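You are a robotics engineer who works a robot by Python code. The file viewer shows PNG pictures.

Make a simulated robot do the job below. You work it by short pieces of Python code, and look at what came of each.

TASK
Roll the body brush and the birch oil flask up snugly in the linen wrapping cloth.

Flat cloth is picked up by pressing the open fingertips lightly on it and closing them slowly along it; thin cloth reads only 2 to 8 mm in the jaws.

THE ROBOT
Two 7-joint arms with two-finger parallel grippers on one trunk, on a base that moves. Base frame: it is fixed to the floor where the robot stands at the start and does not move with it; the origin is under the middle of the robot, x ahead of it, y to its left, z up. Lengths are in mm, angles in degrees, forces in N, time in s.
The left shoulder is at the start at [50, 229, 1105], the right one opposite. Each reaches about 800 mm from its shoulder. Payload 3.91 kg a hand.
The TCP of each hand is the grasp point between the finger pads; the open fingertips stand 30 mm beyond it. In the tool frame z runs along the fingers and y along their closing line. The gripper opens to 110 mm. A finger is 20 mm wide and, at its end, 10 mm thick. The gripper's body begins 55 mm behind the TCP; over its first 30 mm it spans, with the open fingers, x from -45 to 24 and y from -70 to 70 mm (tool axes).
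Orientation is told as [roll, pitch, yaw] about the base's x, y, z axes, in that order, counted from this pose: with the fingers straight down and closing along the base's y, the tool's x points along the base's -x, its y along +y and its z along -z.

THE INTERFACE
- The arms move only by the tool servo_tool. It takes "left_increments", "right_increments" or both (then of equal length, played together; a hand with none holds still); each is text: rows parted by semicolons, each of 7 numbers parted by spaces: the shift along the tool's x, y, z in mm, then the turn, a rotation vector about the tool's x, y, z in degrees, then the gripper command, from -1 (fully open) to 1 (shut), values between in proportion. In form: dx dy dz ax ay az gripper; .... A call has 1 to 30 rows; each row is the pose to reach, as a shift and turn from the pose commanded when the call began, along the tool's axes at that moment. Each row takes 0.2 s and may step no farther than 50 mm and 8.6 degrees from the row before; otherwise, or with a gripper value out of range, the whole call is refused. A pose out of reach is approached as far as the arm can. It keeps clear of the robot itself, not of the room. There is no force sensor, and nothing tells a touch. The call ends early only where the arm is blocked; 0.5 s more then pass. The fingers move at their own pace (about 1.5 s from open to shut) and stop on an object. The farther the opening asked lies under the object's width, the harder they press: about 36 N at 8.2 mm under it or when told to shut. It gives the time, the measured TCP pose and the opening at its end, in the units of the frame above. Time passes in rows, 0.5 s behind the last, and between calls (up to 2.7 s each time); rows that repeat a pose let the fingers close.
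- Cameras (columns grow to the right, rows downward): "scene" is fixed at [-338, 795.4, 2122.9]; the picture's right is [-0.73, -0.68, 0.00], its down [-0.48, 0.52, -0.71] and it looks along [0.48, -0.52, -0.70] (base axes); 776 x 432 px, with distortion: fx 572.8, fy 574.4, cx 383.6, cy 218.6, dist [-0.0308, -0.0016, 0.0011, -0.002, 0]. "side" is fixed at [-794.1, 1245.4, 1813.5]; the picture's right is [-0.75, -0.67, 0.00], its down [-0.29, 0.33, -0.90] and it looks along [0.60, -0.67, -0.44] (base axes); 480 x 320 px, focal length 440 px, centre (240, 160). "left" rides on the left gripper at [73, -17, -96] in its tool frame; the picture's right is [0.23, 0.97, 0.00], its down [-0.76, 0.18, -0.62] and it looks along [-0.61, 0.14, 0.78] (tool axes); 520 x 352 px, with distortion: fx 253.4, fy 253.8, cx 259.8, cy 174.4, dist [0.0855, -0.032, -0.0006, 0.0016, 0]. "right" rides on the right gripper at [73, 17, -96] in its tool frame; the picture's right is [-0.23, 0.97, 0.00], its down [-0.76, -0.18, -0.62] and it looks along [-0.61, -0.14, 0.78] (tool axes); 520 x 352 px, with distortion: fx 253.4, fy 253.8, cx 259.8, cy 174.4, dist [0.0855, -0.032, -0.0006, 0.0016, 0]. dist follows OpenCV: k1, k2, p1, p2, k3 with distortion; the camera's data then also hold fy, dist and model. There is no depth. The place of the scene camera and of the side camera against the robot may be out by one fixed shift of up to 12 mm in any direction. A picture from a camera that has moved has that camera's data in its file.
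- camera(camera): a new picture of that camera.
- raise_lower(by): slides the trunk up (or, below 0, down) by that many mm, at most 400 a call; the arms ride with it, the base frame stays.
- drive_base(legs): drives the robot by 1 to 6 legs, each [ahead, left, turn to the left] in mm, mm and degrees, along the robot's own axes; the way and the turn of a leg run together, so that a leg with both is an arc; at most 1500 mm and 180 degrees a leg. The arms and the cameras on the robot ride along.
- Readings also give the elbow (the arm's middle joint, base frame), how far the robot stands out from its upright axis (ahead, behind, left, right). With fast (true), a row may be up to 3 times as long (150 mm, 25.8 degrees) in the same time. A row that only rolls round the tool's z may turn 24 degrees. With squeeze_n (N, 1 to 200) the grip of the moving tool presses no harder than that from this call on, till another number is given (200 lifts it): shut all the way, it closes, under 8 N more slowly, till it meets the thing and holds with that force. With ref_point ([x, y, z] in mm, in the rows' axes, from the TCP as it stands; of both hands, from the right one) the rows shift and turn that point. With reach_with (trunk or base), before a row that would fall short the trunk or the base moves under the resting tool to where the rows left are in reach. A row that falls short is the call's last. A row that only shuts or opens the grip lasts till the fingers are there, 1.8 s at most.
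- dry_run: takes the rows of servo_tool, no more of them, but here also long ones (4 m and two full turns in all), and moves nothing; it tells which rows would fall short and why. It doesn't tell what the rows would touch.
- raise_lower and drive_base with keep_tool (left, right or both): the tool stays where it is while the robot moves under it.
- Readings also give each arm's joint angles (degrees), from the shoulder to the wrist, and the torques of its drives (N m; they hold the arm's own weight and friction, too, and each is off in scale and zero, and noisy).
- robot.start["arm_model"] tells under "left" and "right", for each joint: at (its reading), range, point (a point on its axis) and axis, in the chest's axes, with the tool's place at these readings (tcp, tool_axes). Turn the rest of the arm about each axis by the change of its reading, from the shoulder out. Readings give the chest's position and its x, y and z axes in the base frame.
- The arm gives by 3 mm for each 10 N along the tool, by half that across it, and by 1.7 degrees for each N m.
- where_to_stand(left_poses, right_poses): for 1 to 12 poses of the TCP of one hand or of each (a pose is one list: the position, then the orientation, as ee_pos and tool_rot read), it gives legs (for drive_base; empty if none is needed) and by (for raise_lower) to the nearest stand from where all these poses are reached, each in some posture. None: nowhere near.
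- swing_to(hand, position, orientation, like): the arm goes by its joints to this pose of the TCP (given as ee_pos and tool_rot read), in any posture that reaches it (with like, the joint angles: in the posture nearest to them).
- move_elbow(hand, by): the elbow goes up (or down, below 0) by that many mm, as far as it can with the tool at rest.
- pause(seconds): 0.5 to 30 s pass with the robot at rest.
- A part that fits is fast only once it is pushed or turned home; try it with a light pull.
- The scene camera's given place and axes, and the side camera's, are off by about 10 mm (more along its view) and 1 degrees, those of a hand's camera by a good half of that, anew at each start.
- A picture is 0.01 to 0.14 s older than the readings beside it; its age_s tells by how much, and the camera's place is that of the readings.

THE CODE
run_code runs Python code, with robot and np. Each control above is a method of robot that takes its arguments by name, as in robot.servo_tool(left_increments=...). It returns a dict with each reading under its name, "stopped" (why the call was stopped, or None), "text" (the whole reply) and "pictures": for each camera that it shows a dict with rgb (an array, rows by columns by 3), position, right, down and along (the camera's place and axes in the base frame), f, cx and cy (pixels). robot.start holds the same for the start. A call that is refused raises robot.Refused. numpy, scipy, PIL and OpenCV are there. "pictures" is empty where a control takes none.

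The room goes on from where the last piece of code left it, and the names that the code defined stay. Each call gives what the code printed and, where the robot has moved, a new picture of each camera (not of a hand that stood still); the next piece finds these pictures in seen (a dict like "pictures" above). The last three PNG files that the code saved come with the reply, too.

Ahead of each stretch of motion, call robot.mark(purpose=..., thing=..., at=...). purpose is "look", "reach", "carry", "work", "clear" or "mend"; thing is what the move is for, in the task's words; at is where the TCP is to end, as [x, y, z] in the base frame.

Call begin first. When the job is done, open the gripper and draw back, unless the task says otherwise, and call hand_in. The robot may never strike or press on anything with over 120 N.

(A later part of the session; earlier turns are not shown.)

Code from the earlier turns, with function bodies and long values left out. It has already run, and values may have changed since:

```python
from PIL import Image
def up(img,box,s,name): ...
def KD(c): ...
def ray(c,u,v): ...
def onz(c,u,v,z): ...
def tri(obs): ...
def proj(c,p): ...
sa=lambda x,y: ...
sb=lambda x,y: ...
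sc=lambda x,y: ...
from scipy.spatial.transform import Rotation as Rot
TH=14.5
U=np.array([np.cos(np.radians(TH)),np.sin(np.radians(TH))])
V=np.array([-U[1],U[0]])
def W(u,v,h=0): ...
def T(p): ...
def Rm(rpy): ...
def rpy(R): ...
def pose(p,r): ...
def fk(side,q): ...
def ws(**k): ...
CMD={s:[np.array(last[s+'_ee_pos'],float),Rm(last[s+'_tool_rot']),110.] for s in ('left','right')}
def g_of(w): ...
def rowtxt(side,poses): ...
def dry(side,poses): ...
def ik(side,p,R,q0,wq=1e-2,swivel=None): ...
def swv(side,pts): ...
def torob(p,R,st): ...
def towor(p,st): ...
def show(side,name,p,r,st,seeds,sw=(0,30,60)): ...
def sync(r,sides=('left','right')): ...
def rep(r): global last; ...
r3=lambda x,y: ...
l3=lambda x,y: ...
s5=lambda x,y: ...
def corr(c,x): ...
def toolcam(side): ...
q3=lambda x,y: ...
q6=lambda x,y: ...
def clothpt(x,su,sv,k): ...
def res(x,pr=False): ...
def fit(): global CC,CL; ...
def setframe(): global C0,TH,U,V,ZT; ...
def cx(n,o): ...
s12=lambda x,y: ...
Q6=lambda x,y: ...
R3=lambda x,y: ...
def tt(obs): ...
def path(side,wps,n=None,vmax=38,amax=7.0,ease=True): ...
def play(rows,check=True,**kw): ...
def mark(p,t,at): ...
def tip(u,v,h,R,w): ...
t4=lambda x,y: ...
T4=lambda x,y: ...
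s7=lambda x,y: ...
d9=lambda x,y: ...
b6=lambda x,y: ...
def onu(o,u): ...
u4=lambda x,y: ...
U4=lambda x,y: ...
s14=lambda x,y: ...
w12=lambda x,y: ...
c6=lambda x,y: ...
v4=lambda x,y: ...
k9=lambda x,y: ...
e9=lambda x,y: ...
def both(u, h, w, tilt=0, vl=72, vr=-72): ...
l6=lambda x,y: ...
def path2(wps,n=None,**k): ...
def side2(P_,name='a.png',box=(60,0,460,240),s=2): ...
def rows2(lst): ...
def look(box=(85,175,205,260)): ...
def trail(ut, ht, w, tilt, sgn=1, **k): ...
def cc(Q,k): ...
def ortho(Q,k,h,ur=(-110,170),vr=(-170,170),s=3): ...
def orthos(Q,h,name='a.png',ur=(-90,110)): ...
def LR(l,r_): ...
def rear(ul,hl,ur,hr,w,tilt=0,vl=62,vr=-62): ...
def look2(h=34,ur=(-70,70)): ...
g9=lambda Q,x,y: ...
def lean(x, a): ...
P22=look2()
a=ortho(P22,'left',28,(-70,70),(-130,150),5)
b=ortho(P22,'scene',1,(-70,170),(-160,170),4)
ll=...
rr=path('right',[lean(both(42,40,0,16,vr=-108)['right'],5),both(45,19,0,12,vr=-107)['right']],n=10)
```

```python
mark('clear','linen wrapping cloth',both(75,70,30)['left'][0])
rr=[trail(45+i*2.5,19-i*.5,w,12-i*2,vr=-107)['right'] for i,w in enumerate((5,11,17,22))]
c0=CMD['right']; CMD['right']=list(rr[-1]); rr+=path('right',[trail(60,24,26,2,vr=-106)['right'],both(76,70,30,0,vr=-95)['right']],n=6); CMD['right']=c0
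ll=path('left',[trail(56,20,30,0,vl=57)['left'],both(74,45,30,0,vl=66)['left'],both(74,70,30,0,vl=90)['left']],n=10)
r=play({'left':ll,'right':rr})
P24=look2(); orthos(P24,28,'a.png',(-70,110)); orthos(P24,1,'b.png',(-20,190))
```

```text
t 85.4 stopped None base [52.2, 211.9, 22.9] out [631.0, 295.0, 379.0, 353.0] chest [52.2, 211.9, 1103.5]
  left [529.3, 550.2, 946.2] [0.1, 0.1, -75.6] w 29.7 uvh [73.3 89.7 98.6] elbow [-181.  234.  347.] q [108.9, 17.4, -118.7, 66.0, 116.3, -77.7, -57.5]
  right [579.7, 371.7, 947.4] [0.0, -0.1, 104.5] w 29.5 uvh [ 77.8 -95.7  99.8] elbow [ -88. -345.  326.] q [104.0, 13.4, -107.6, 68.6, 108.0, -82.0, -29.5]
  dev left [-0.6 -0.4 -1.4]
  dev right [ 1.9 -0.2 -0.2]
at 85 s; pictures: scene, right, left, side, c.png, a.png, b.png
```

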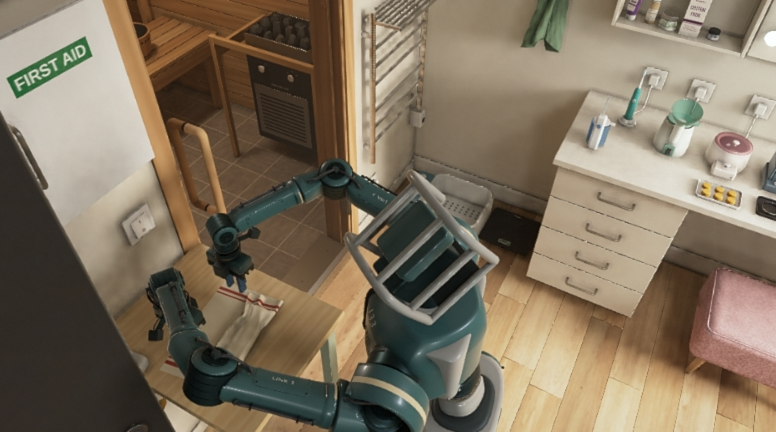

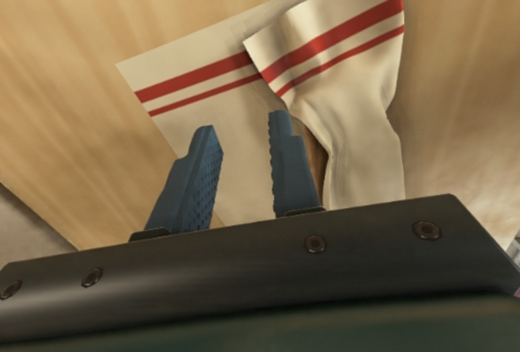

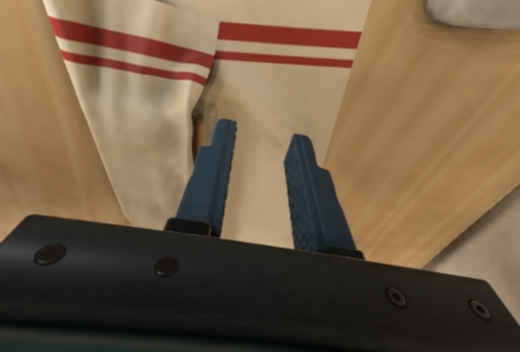

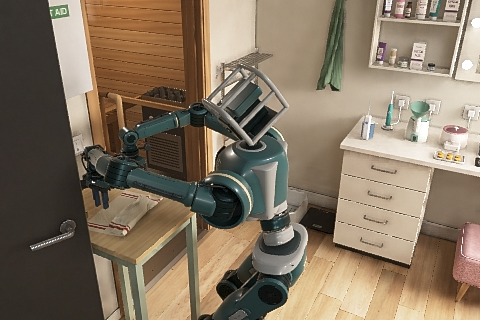

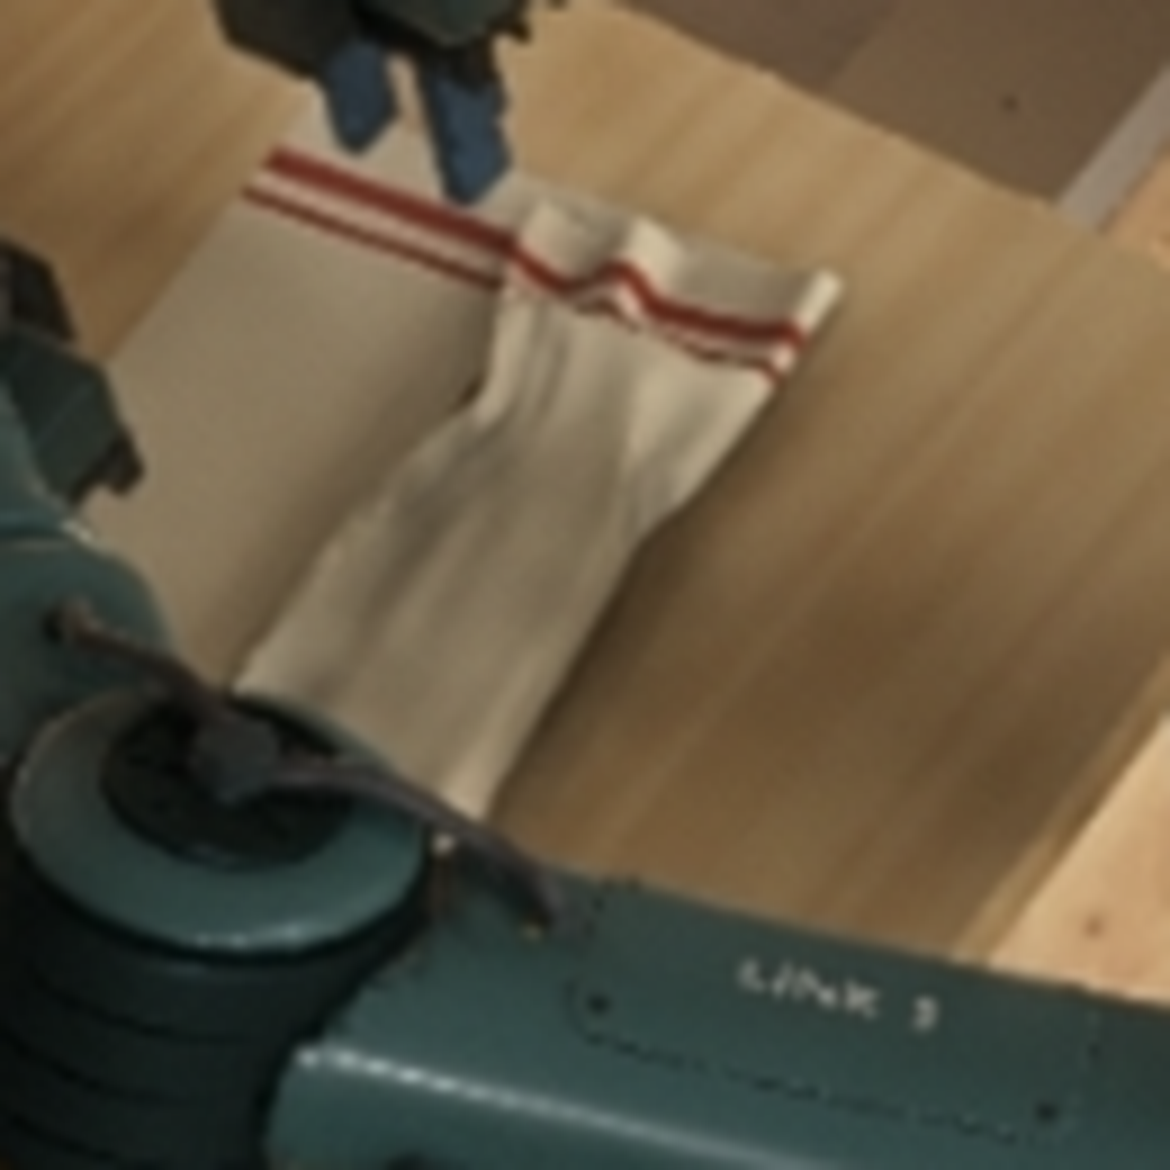

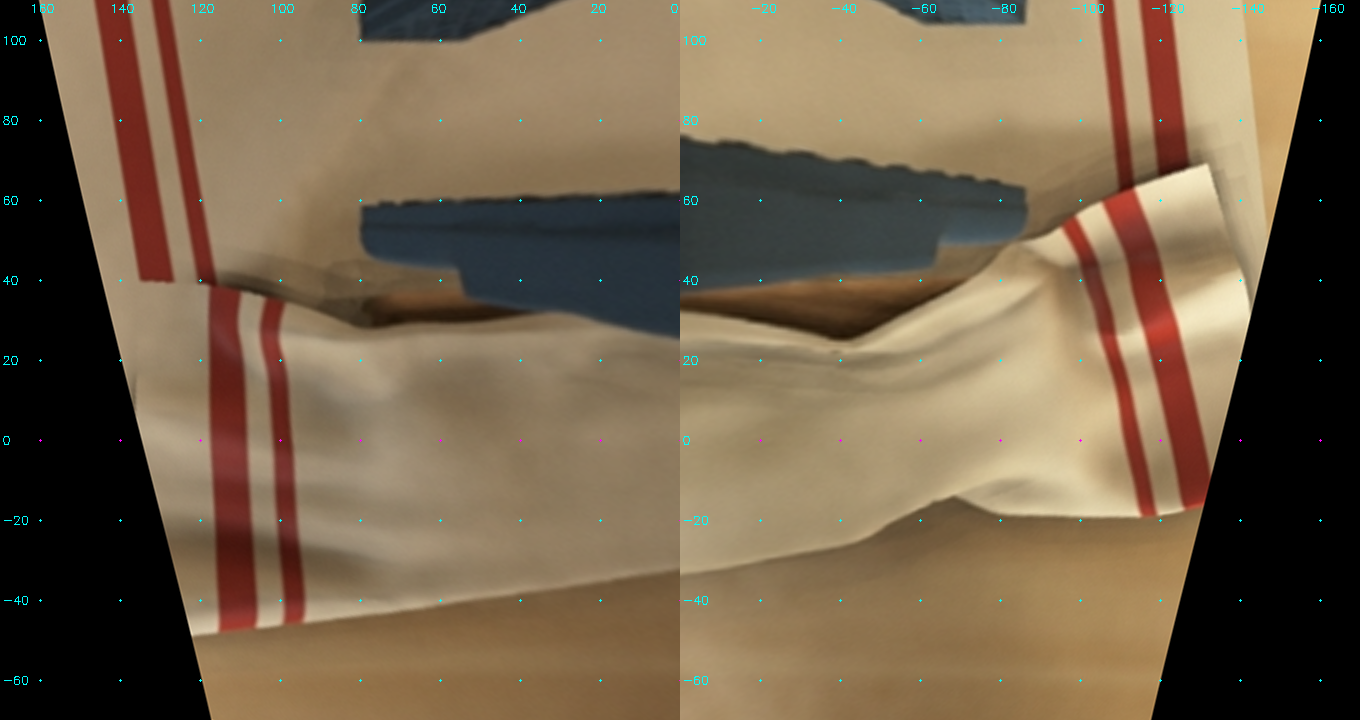

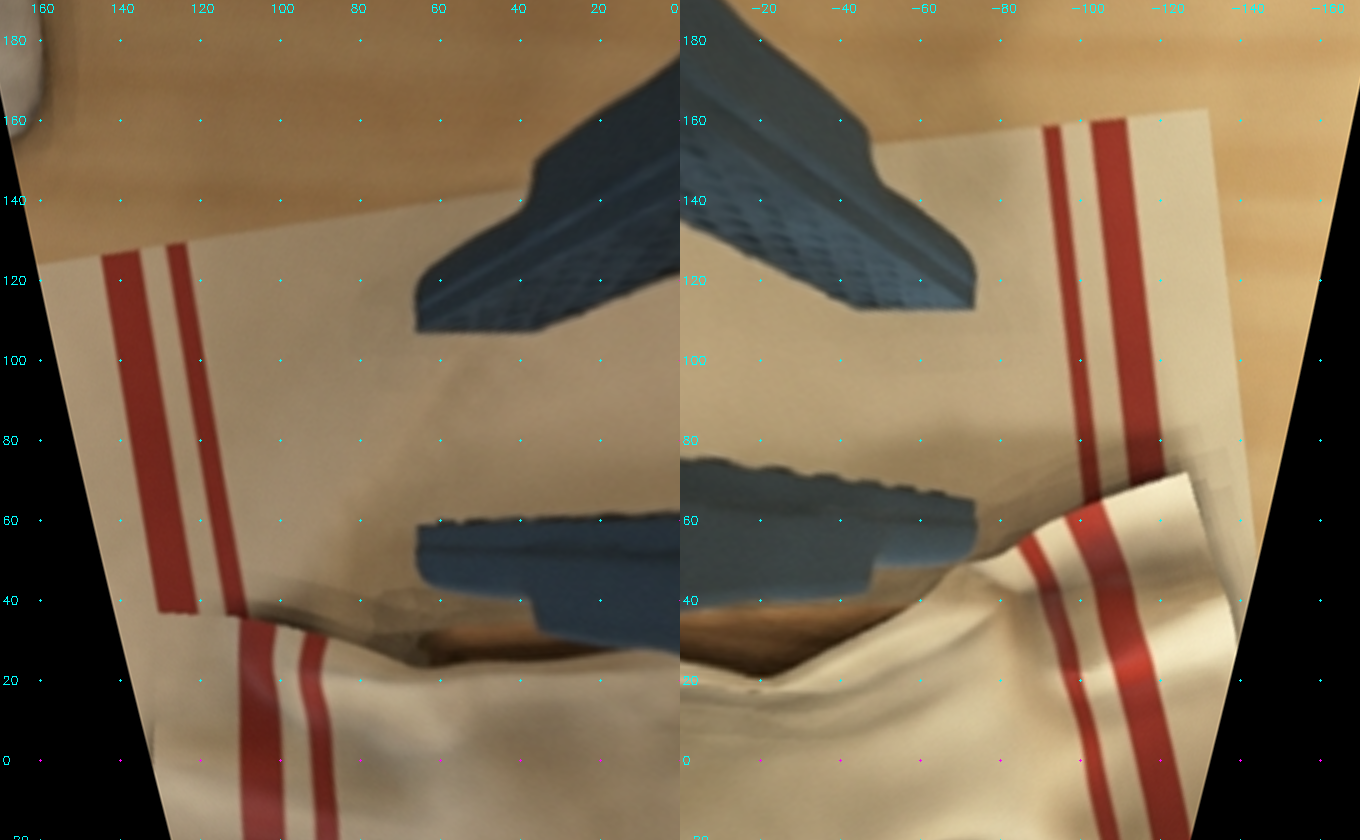

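```python
up(P24['left']['rgb'],(60,20,260,240),6,'a.png'); up(P24['right']['rgb'],(230,0,430,220),6,'b.png'); up(P24['side']['rgb'],(90,180,175,245),15,'c.png')
```

```text
at 85 s; pictures: a.png, b.png, c.png
```

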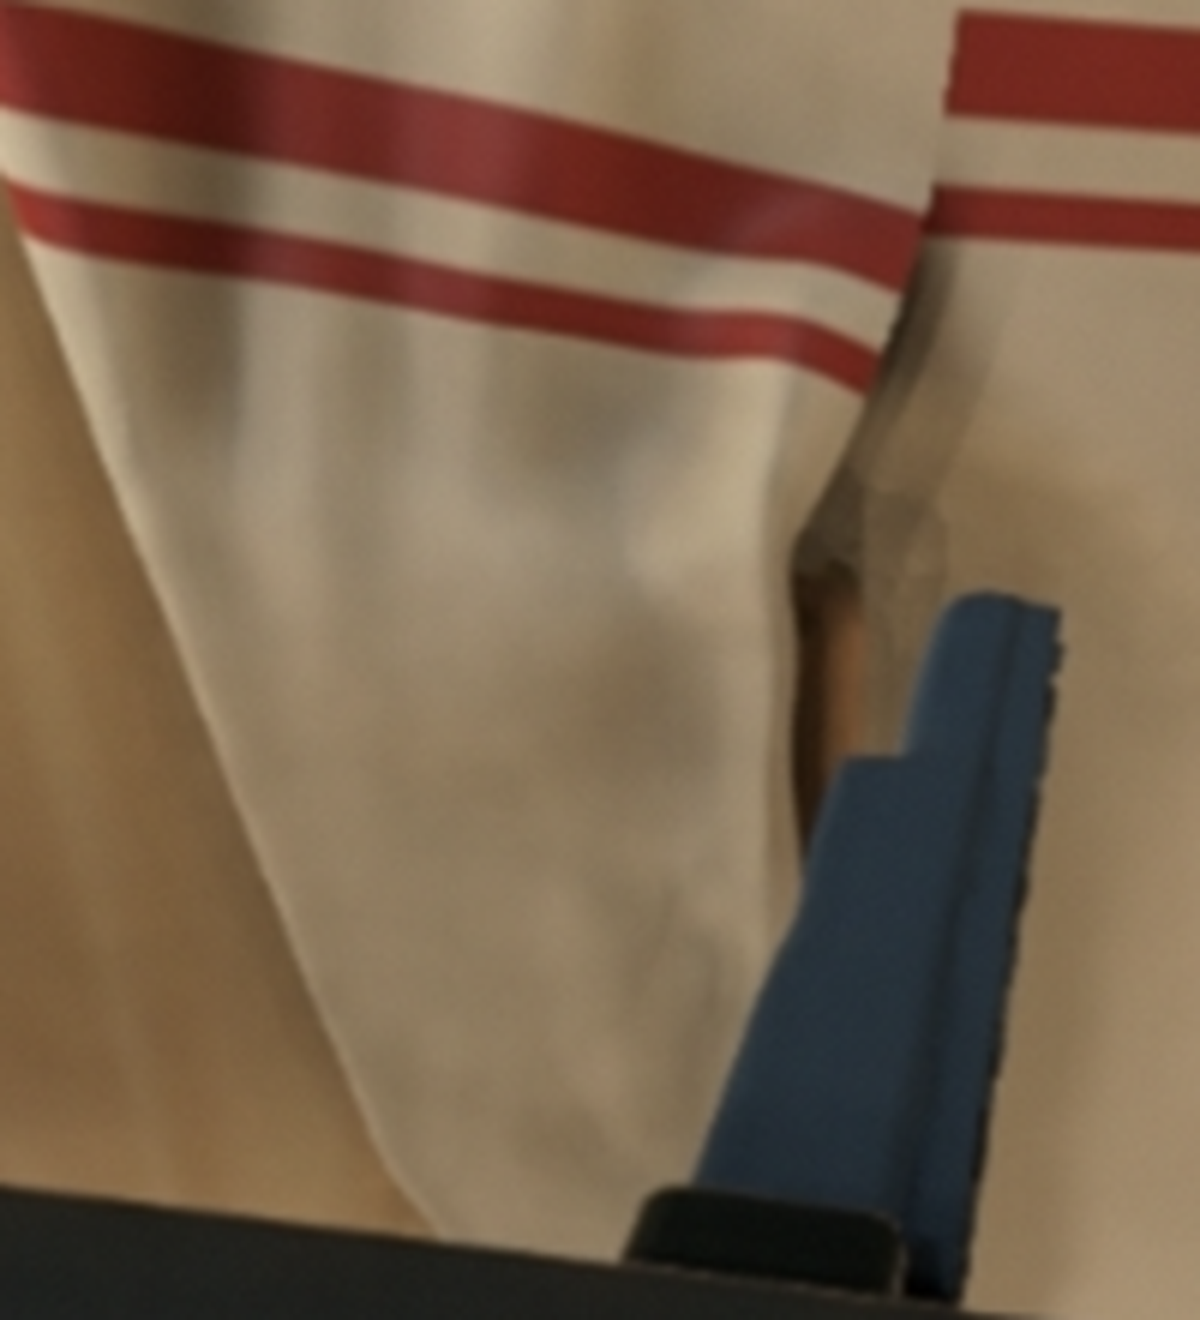

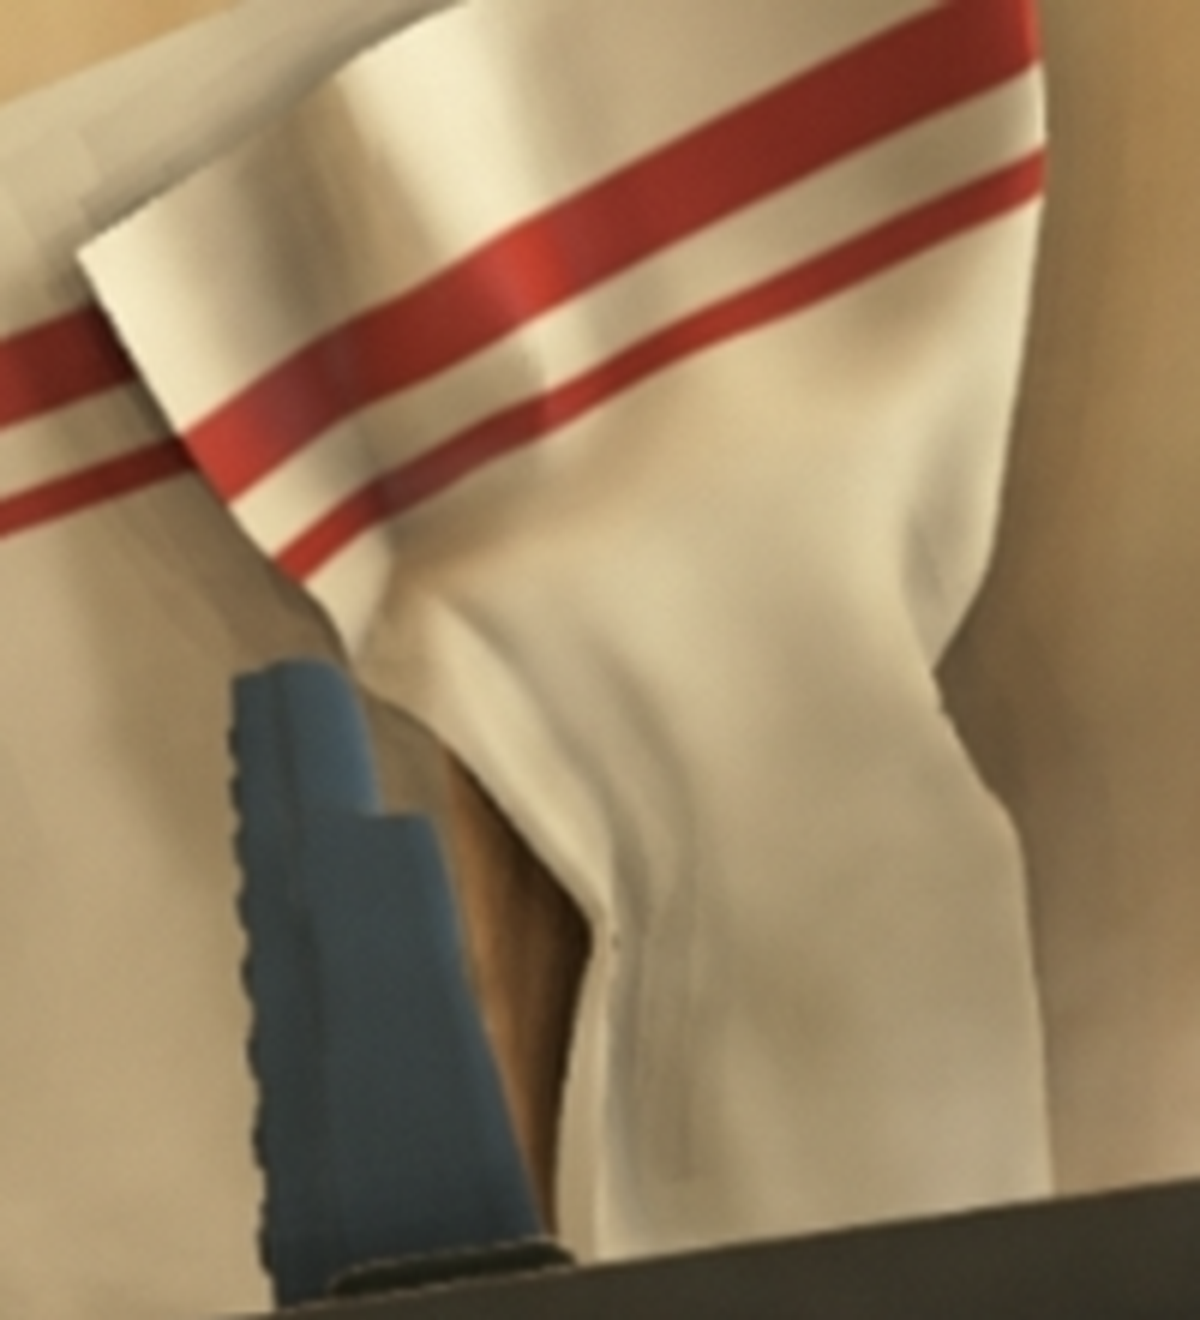

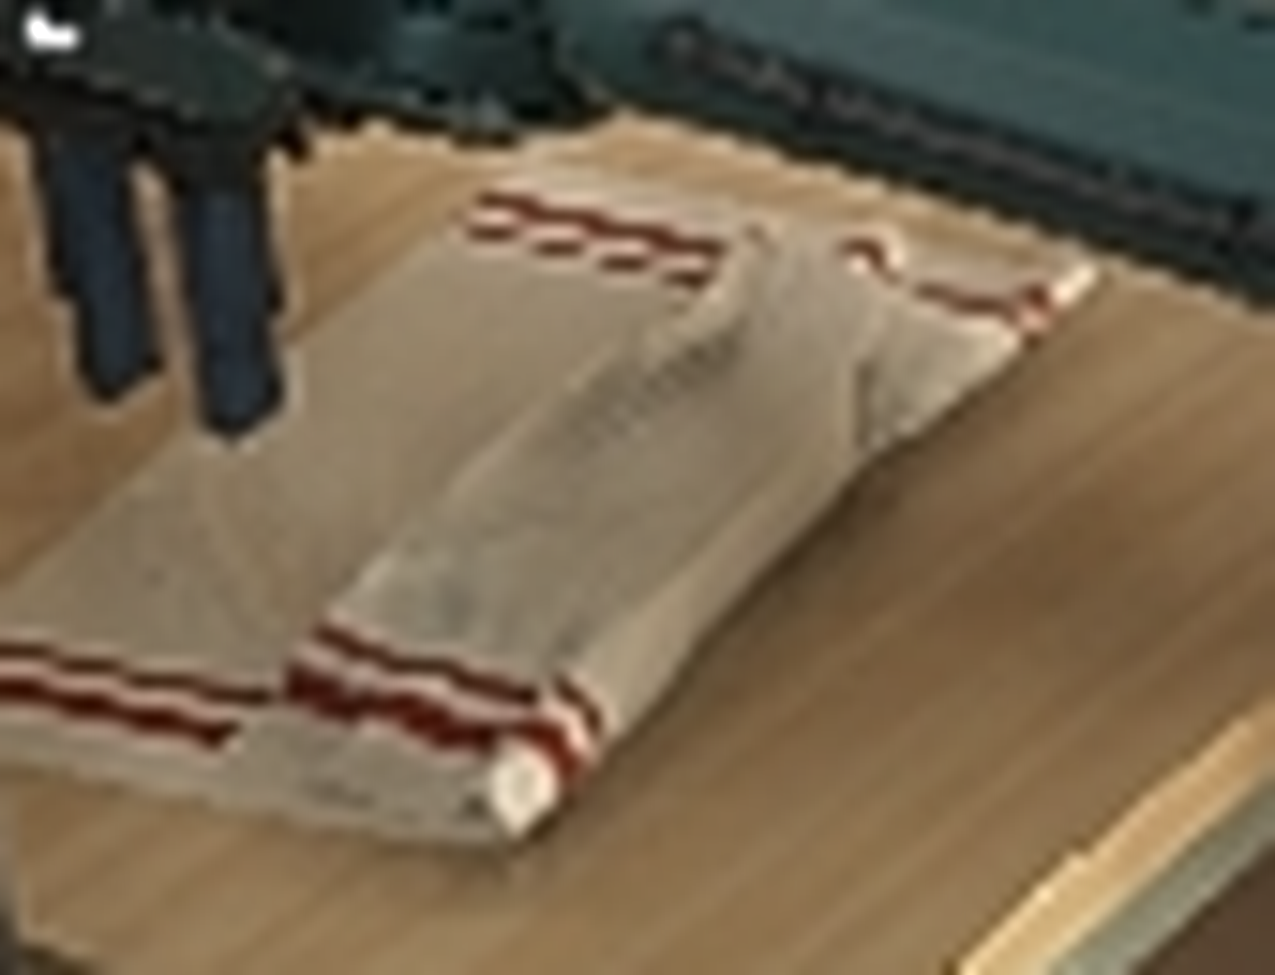

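```python
TH0=TH; TH=TH0+7.8
U=np.array([np.cos(np.radians(TH)),np.sin(np.radians(TH))]); V=np.array([-U[1],U[0]])
RL=Rm([0,0,TH-90]); RR=Rm([0,0,TH+90]); RF=Rm([0,0,TH+180])
def pl(u,v,h,w,tilt=0,yaw=0):
    return tip(u,v,h,Rot.from_rotvec(np.r_[V,0]*np.radians(tilt)).as_matrix()@Rm([0,0,TH+180+yaw]),w)
def pp(u,h,w,tilt,vl,vr): return {'left':pl(u,vl,h,w,tilt),'right':pl(u,vr,h,w,tilt)}
seq=[{'left':pl(120,90,60,40,-5,45),'right':pl(120,-110,60,40,-5,-45)},pp(146,15,40,-10,112,-119),pp(146,2,0,-10,94,-101),pp(120,65,0,-15,94,-101),pp(40,100,0,-30,94,-101),pp(-20,60,0,-48,94,-101),pp(-42,18,0,-58,94,-101),pp(-70,50,30,-50,110,-115)]
print(robot.dry_run(left_increments=rowtxt('left',[s['left'] for s in seq]),right_increments=rowtxt('right',[s['right'] for s in seq]))['text'])
print(T(CMD['left'][0]),T(CMD['right'][0]))
```

```text
left hand would fall short: row 8 (row 8: joint 4 at its end (1 is at the shoulder); short by 11.0 mm and 2.0 degrees; the last pose is in reach with the trunk moved by 50.0 mm; with reach_with the robot looks for a place from which the rows are in reach)
[ 85.5  79.1 100. ] [  62.4 -104.4  100. ]
at 85 s; pictures: scene, side
```

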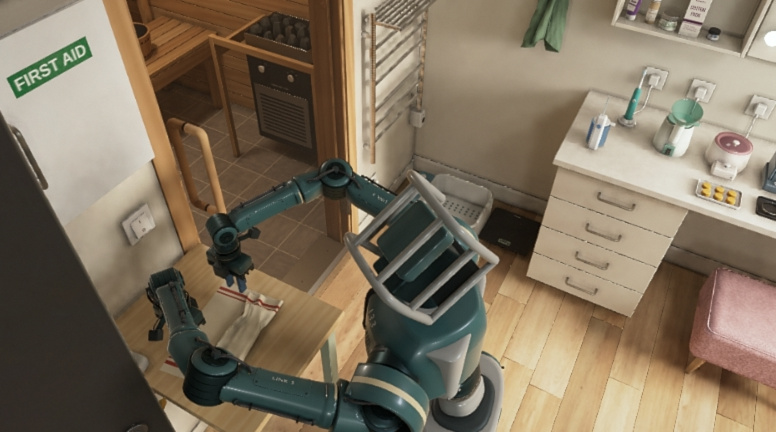

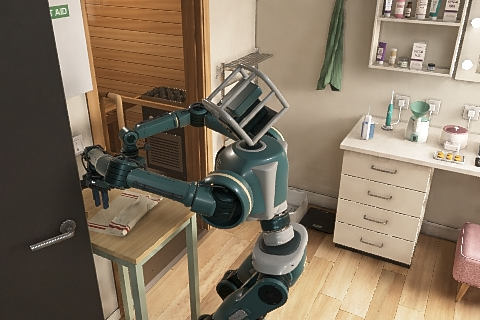

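```python
mark('mend','body brush',both(61.5,11,30,vl=50)['left'][0])
ll=path('left',[both(80,36,30,vl=58)['left'],both(77,13,30,vl=50)['left'],both(69,11,30,vl=50)['left'],both(61,11,30,vl=50)['left']],n=9,vmax=20)
rr=path('right',[pl(105,-112,50,36,-4,-48)],n=9)
r=play({'left':ll,'right':rr})
P25=look2()
orthos(P25,28,'c.png',(-70,110))
```

```text
t 87.7 stopped None base [52.2, 211.9, 22.9] out [641.0, 295.0, 370.0, 341.0] chest [51.6, 212.2, 1102.4]
  left [519.7, 514.2, 888.9] [0.2, 0.0, -68.0] w 29.7 uvh [62.3 49.2 41.3] elbow [-143.  247.  324.] q [105.3, 15.6, -120.9, 72.3, 113.2, -70.3, -42.4]
  right [619.2, 380.3, 927.1] [-2.9, 2.5, 154.2] w 35.6 uvh [ 103.9 -112.3   79.5] elbow [-128. -316.  299.] q [99.5, 11.2, -105.7, 59.9, 102.2, -80.2, -84.3]
  dev left [ 1.5 -0.2  0.3]
  dev right [ 1.1  0.1 -0.4]
at 88 s; pictures: scene, right, left, side, a.png, b.png, c.png
```

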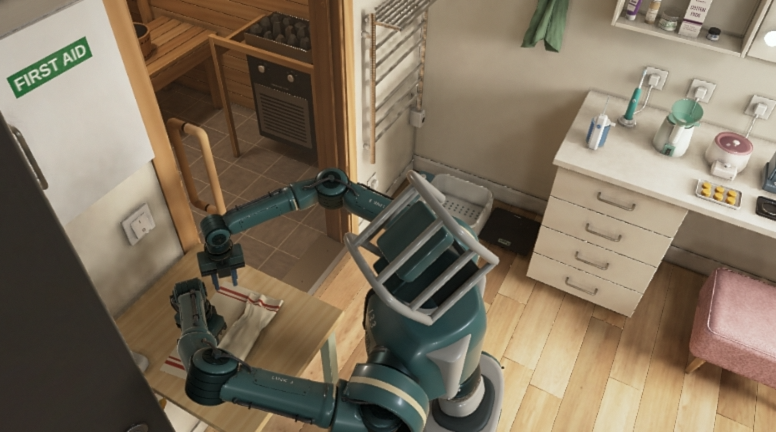

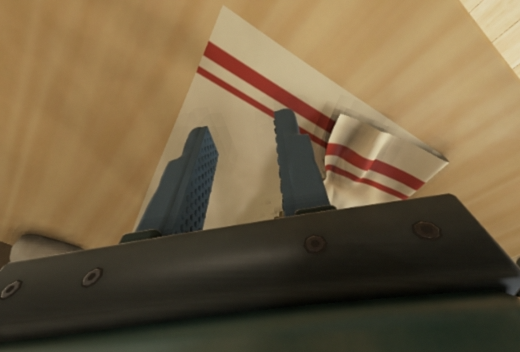

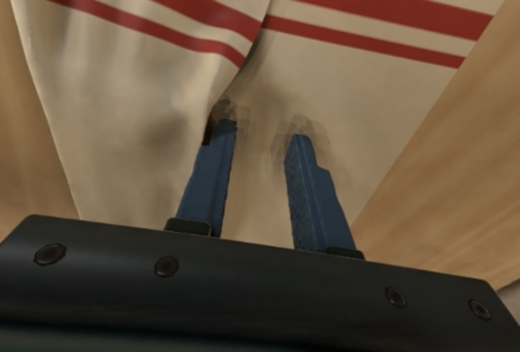

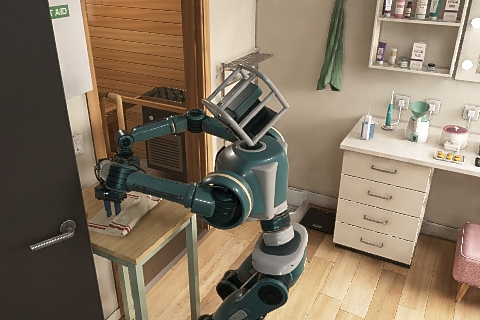

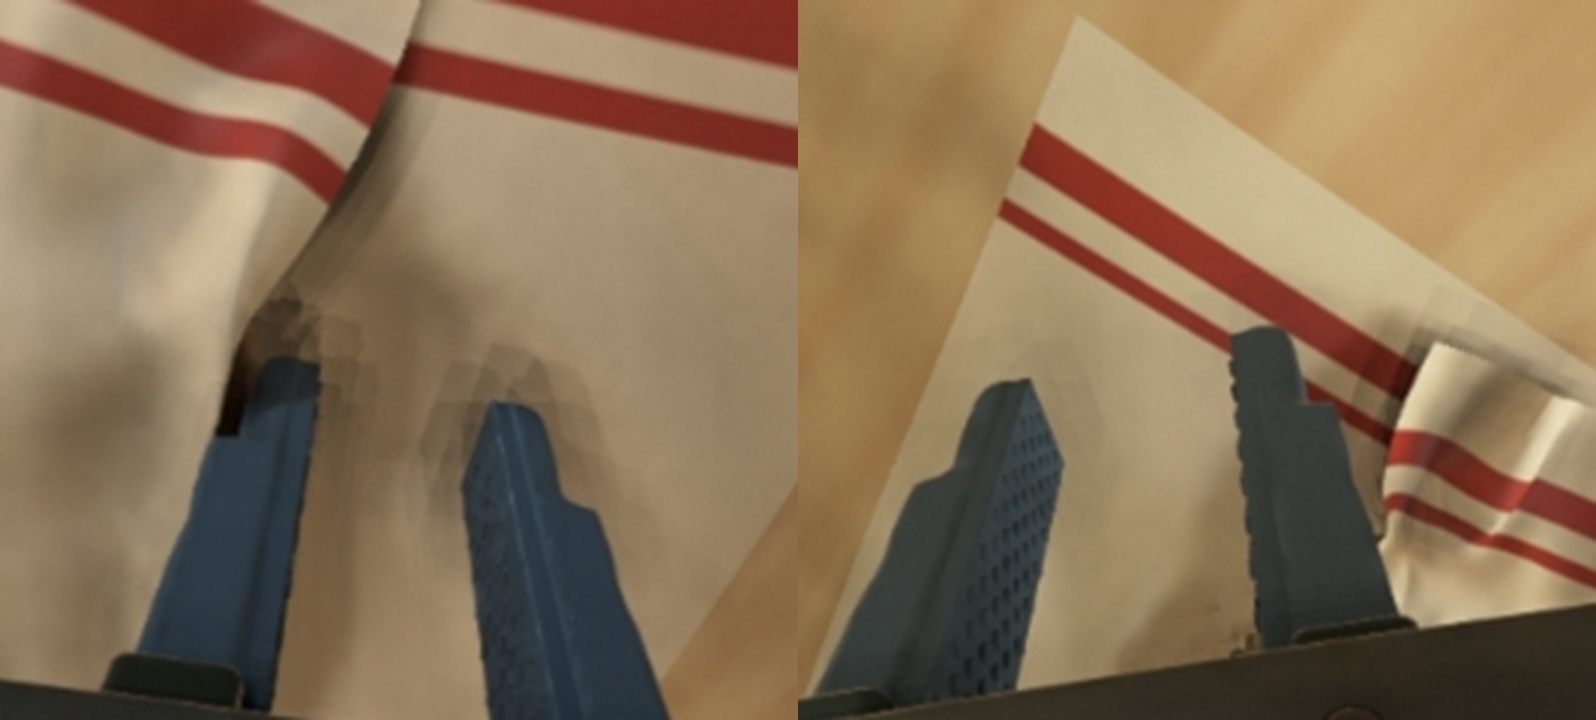

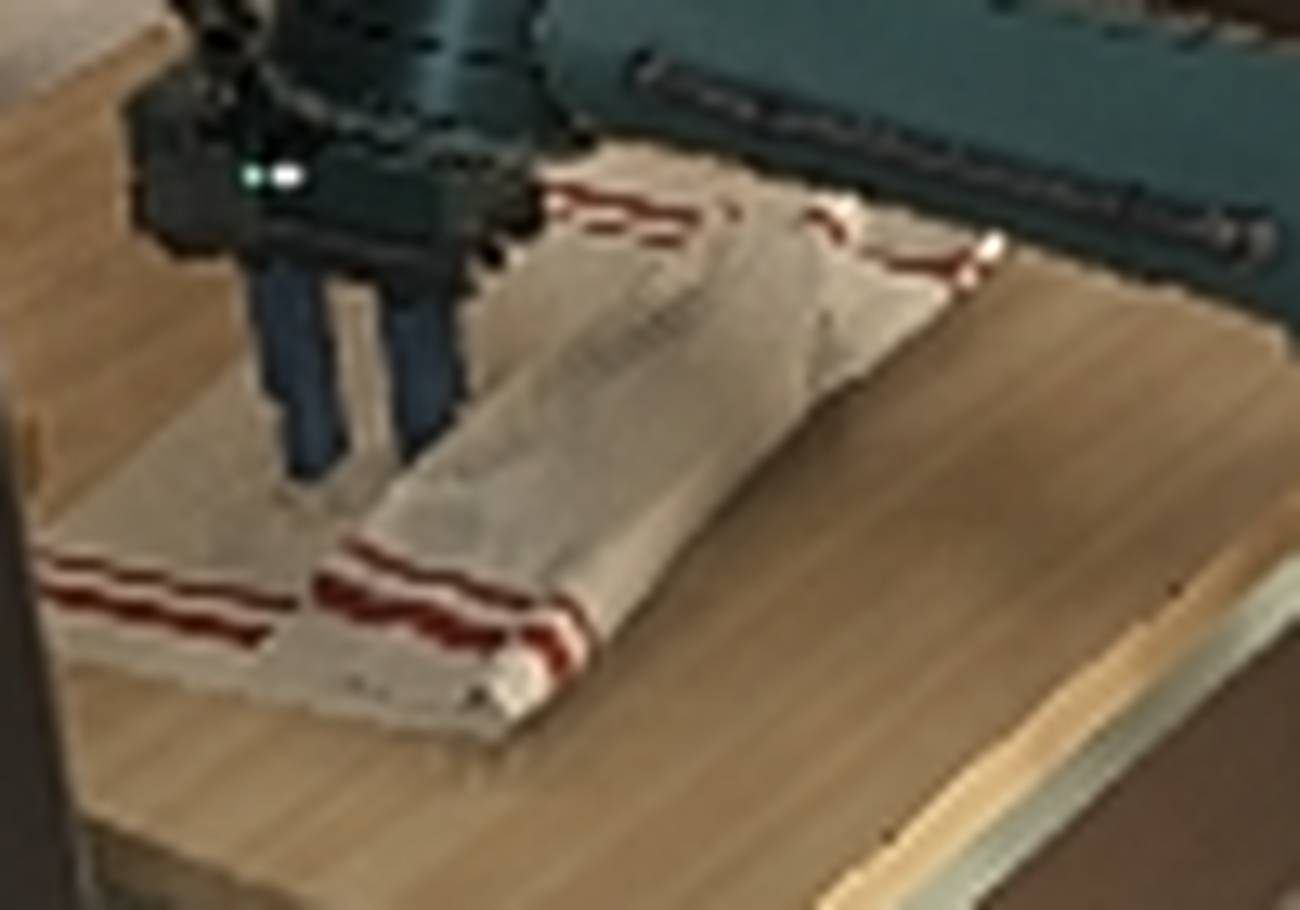

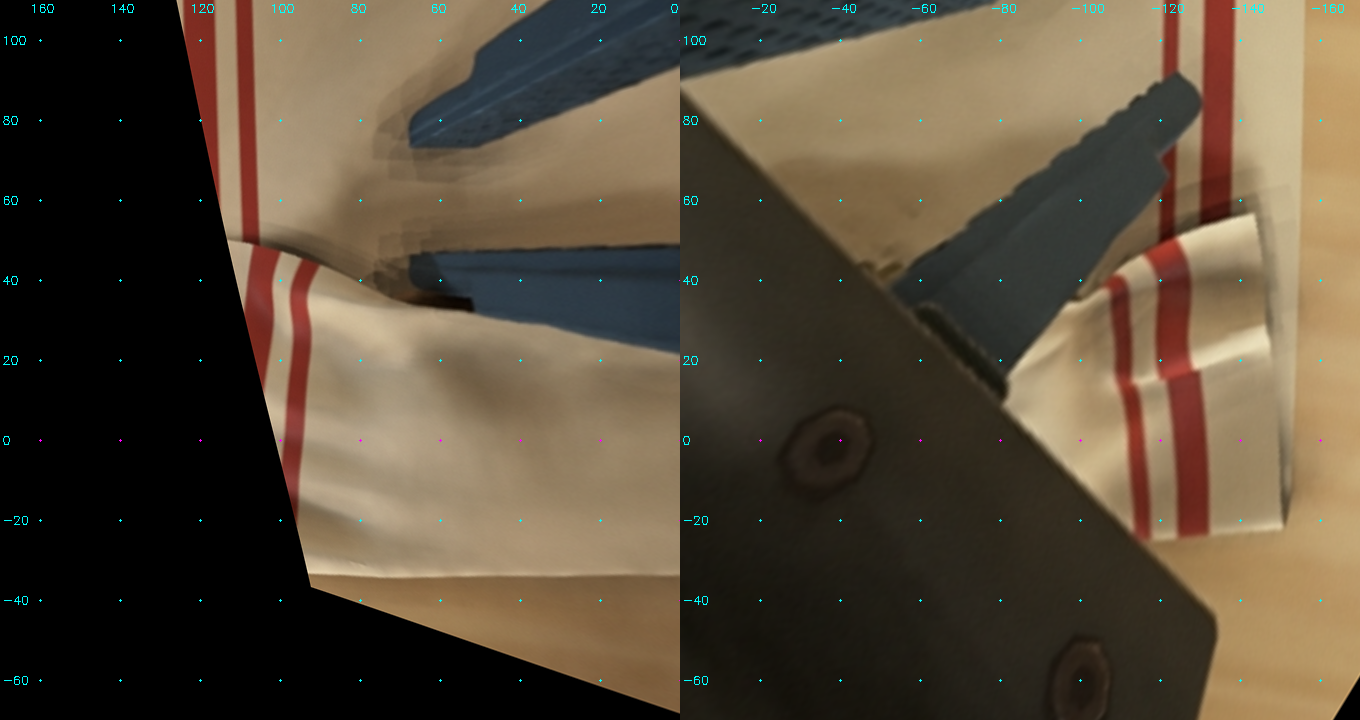

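```python
mark('reach','linen wrapping cloth',pl(146,112,2,40,-10)[0])
ll=path('left',[pl(80,54,22,32,-1,82),pl(146,112,18,40,-10,0)],n=16)
rr=path('right',[pl(146,-119,18,40,-10,0)],n=16)
r=play({'left':ll,'right':rr})
P26=look2()
orthos(P26,1,'c.png',(-20,190))
```

```text
t 92.0 stopped None base [52.2, 211.9, 22.9] out [707.0, 295.0, 387.0, 331.0] chest [51.3, 212.5, 1107.3]
  left [569.3, 600.1, 894.9] [0.1, 10.0, -157.9] w 39.9 uvh [140.7 110.   47.3] elbow [-144.  268.  296.] q [98.6, 19.2, -113.6, 59.1, 101.9, -68.7, -143.0]
  right [654.6, 387.1, 894.8] [-0.1, 9.9, -157.8] w 39.8 uvh [ 139.3 -119.4   47.2] elbow [-121. -311.  277.] q [94.2, 9.2, -105.5, 53.1, 95.3, -73.7, -135.1]
  dev left [ 0.6 -1.9 -0.2]
  dev right [-1.3 -0.9 -0.3]
at 92 s; pictures: scene, right, left, side, a.png, b.png, c.png
```

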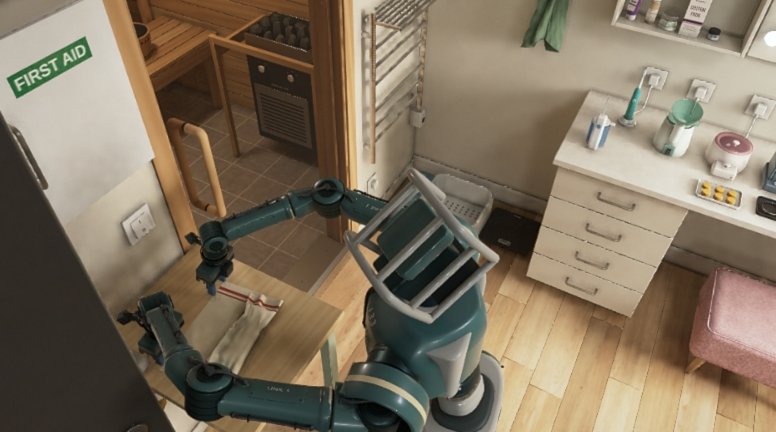

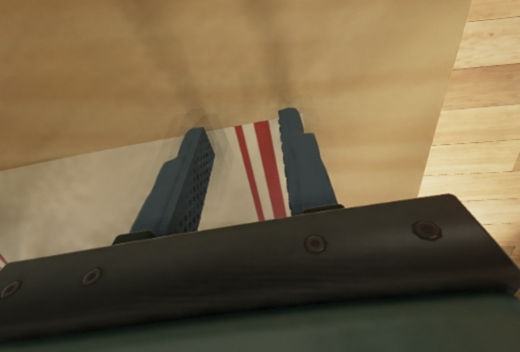

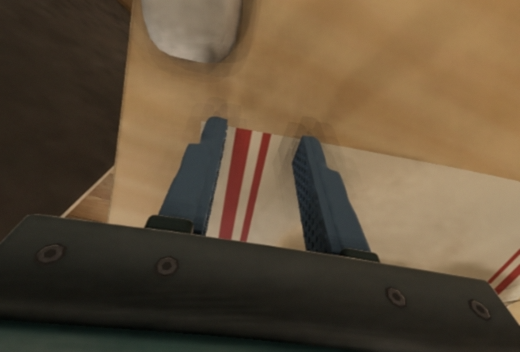

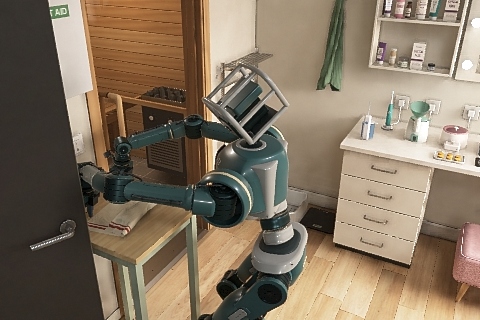

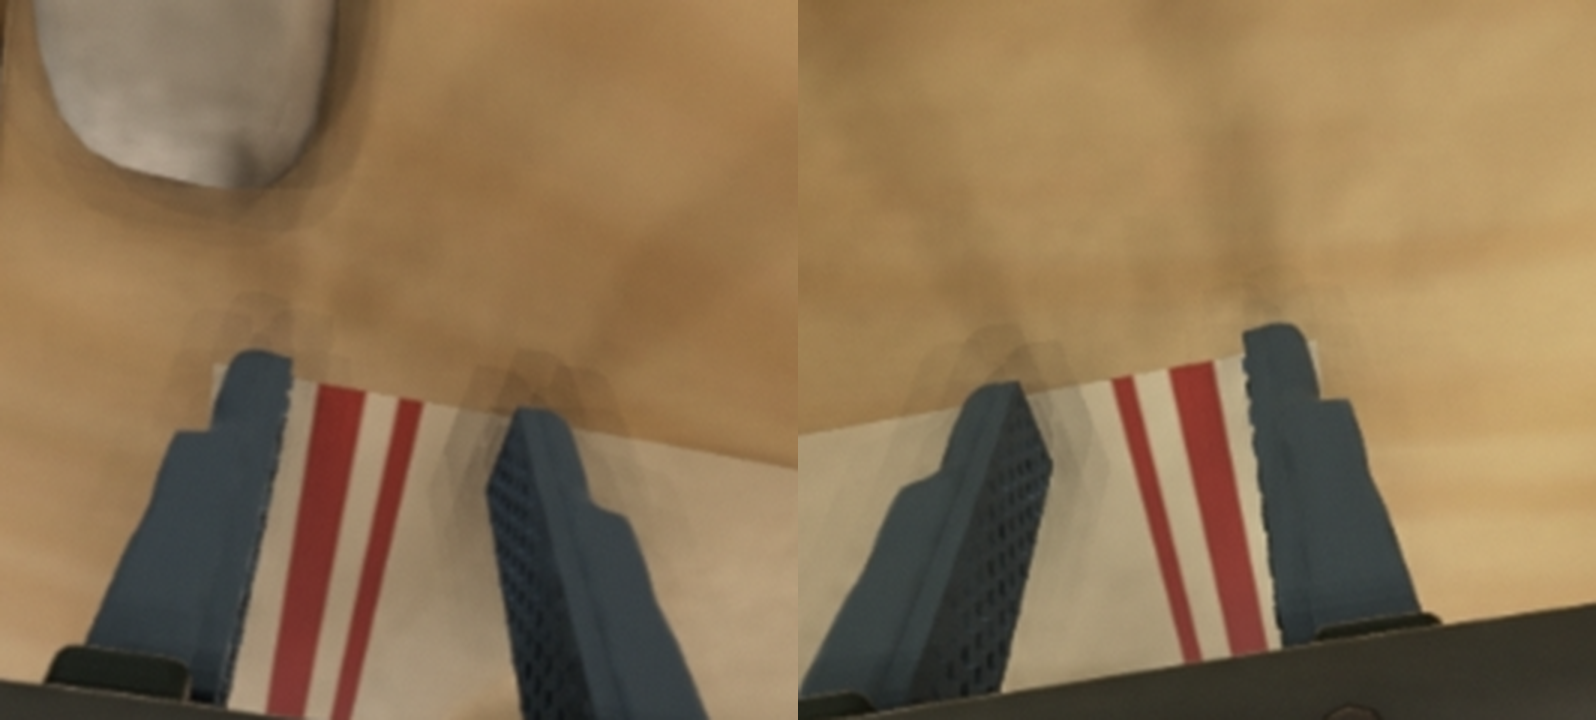

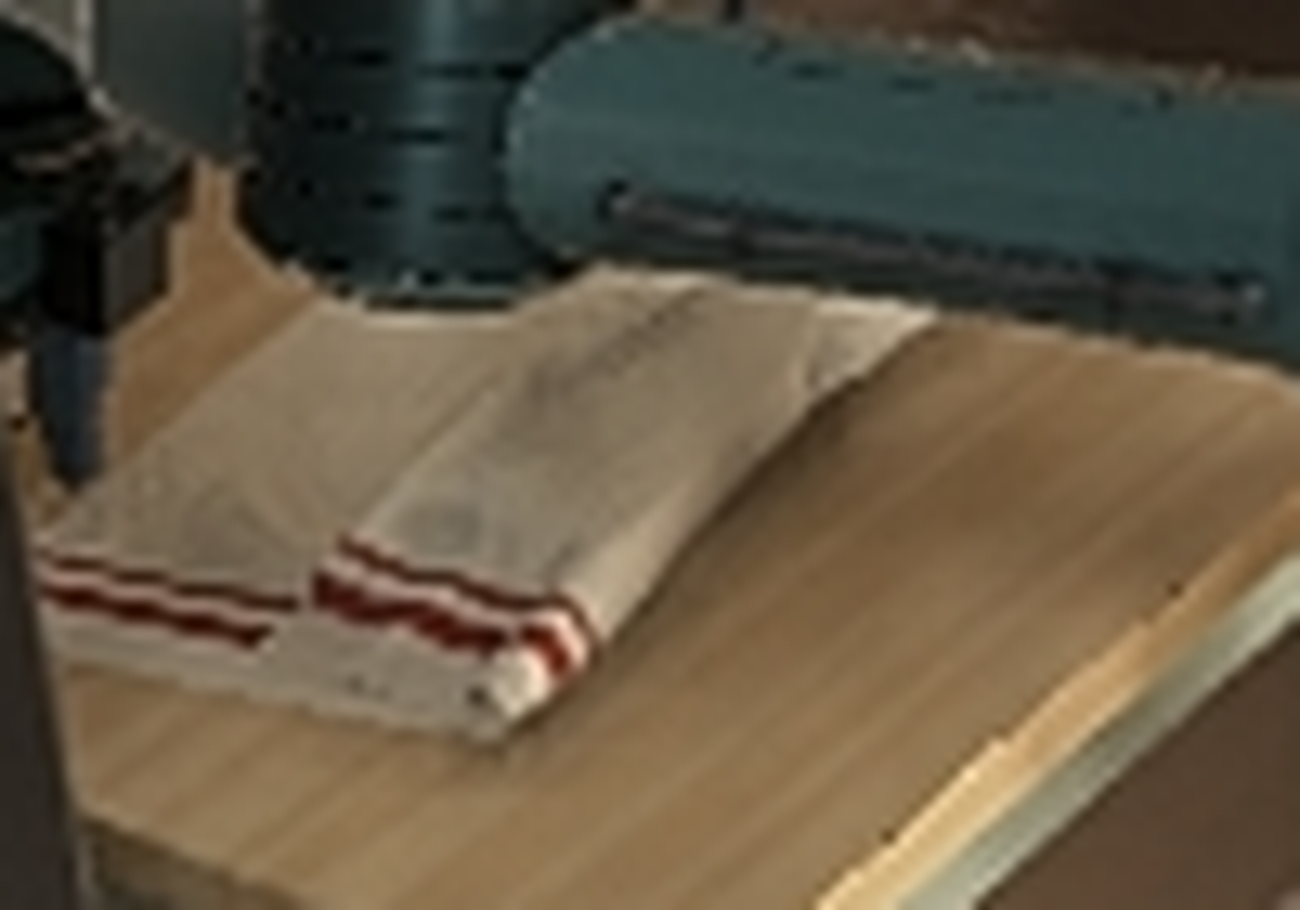

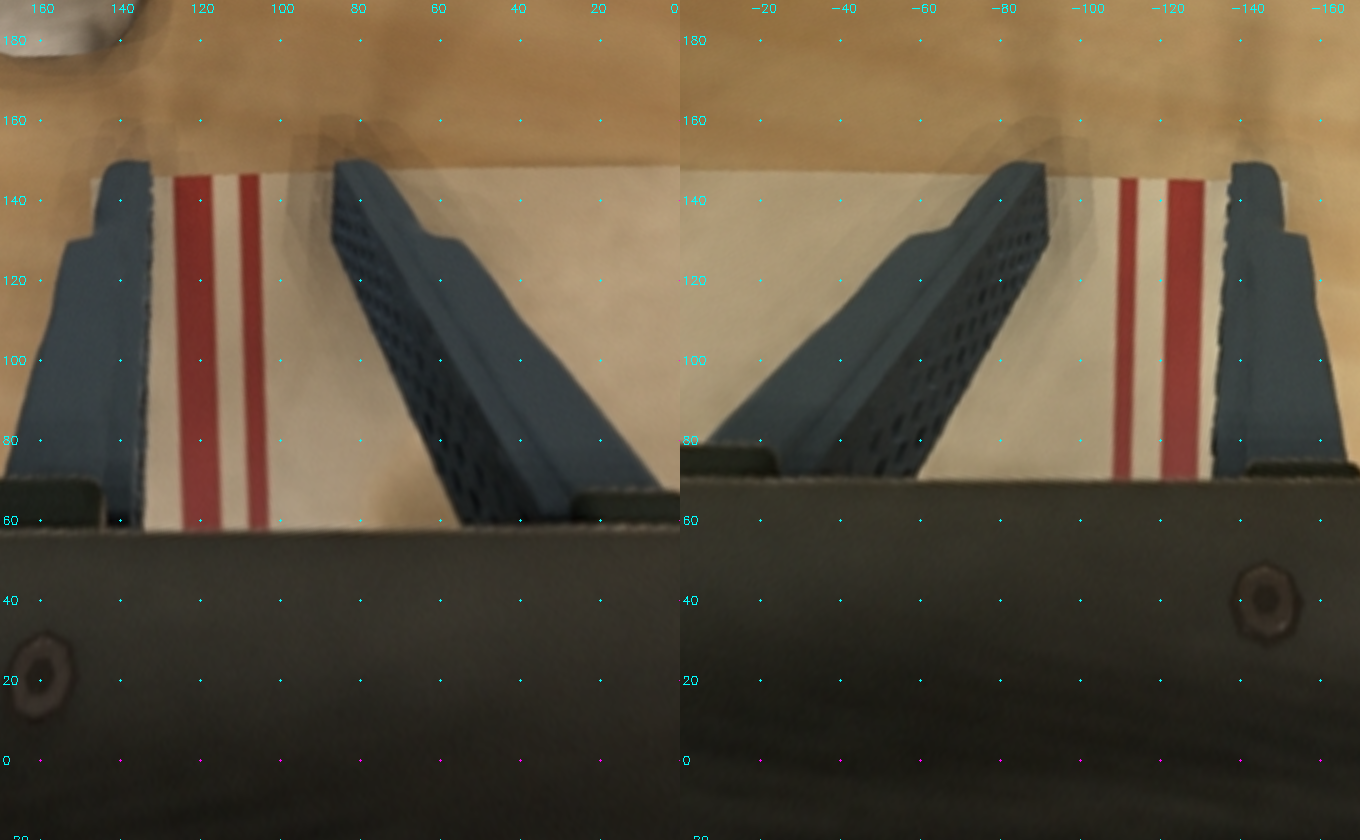

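```python
mark('work','linen wrapping cloth',pl(146,92,3,0,-10)[0])
lst=[pp(146,h,40,-10,112,-119) for h in (13,8,4.5,2.6)]
for i,w in enumerate(np.linspace(36,4,9)): lst.append(pp(146,2.6,w,-10,92+w/2-(i+1)*.12,-99-w/2+(i+1)*.12))
lst.append(pp(146,2.8,0,-10,92,-99))
r=play(rows2(lst))
P27=look2()
```

```text
t 95.9 stopped None base [52.2, 211.9, 22.9] out [707.0, 295.0, 372.0, 313.0] chest [50.9, 211.7, 1102.7]
  left [575.5, 583.9, 882.2] [0.2, 10.0, -157.9] w 1.7 uvh [140.3  92.7  34.6] elbow [-139.  244.  293.] q [98.4, 16.2, -115.6, 57.6, 103.7, -67.3, -142.0]
  right [647.1, 405.0, 883.4] [-0.1, 10.0, -157.9] w 1.3 uvh [ 139.1 -100.    35.8] elbow [-120. -292.  271.] q [93.8, 5.8, -107.0, 50.1, 96.6, -72.5, -134.8]
  dev left [-0.7  0.5  2.3]
  dev right [-1.2 -1.6  3.5]
at 96 s; pictures: scene, right, left, side, a.png, b.png, c.png
```

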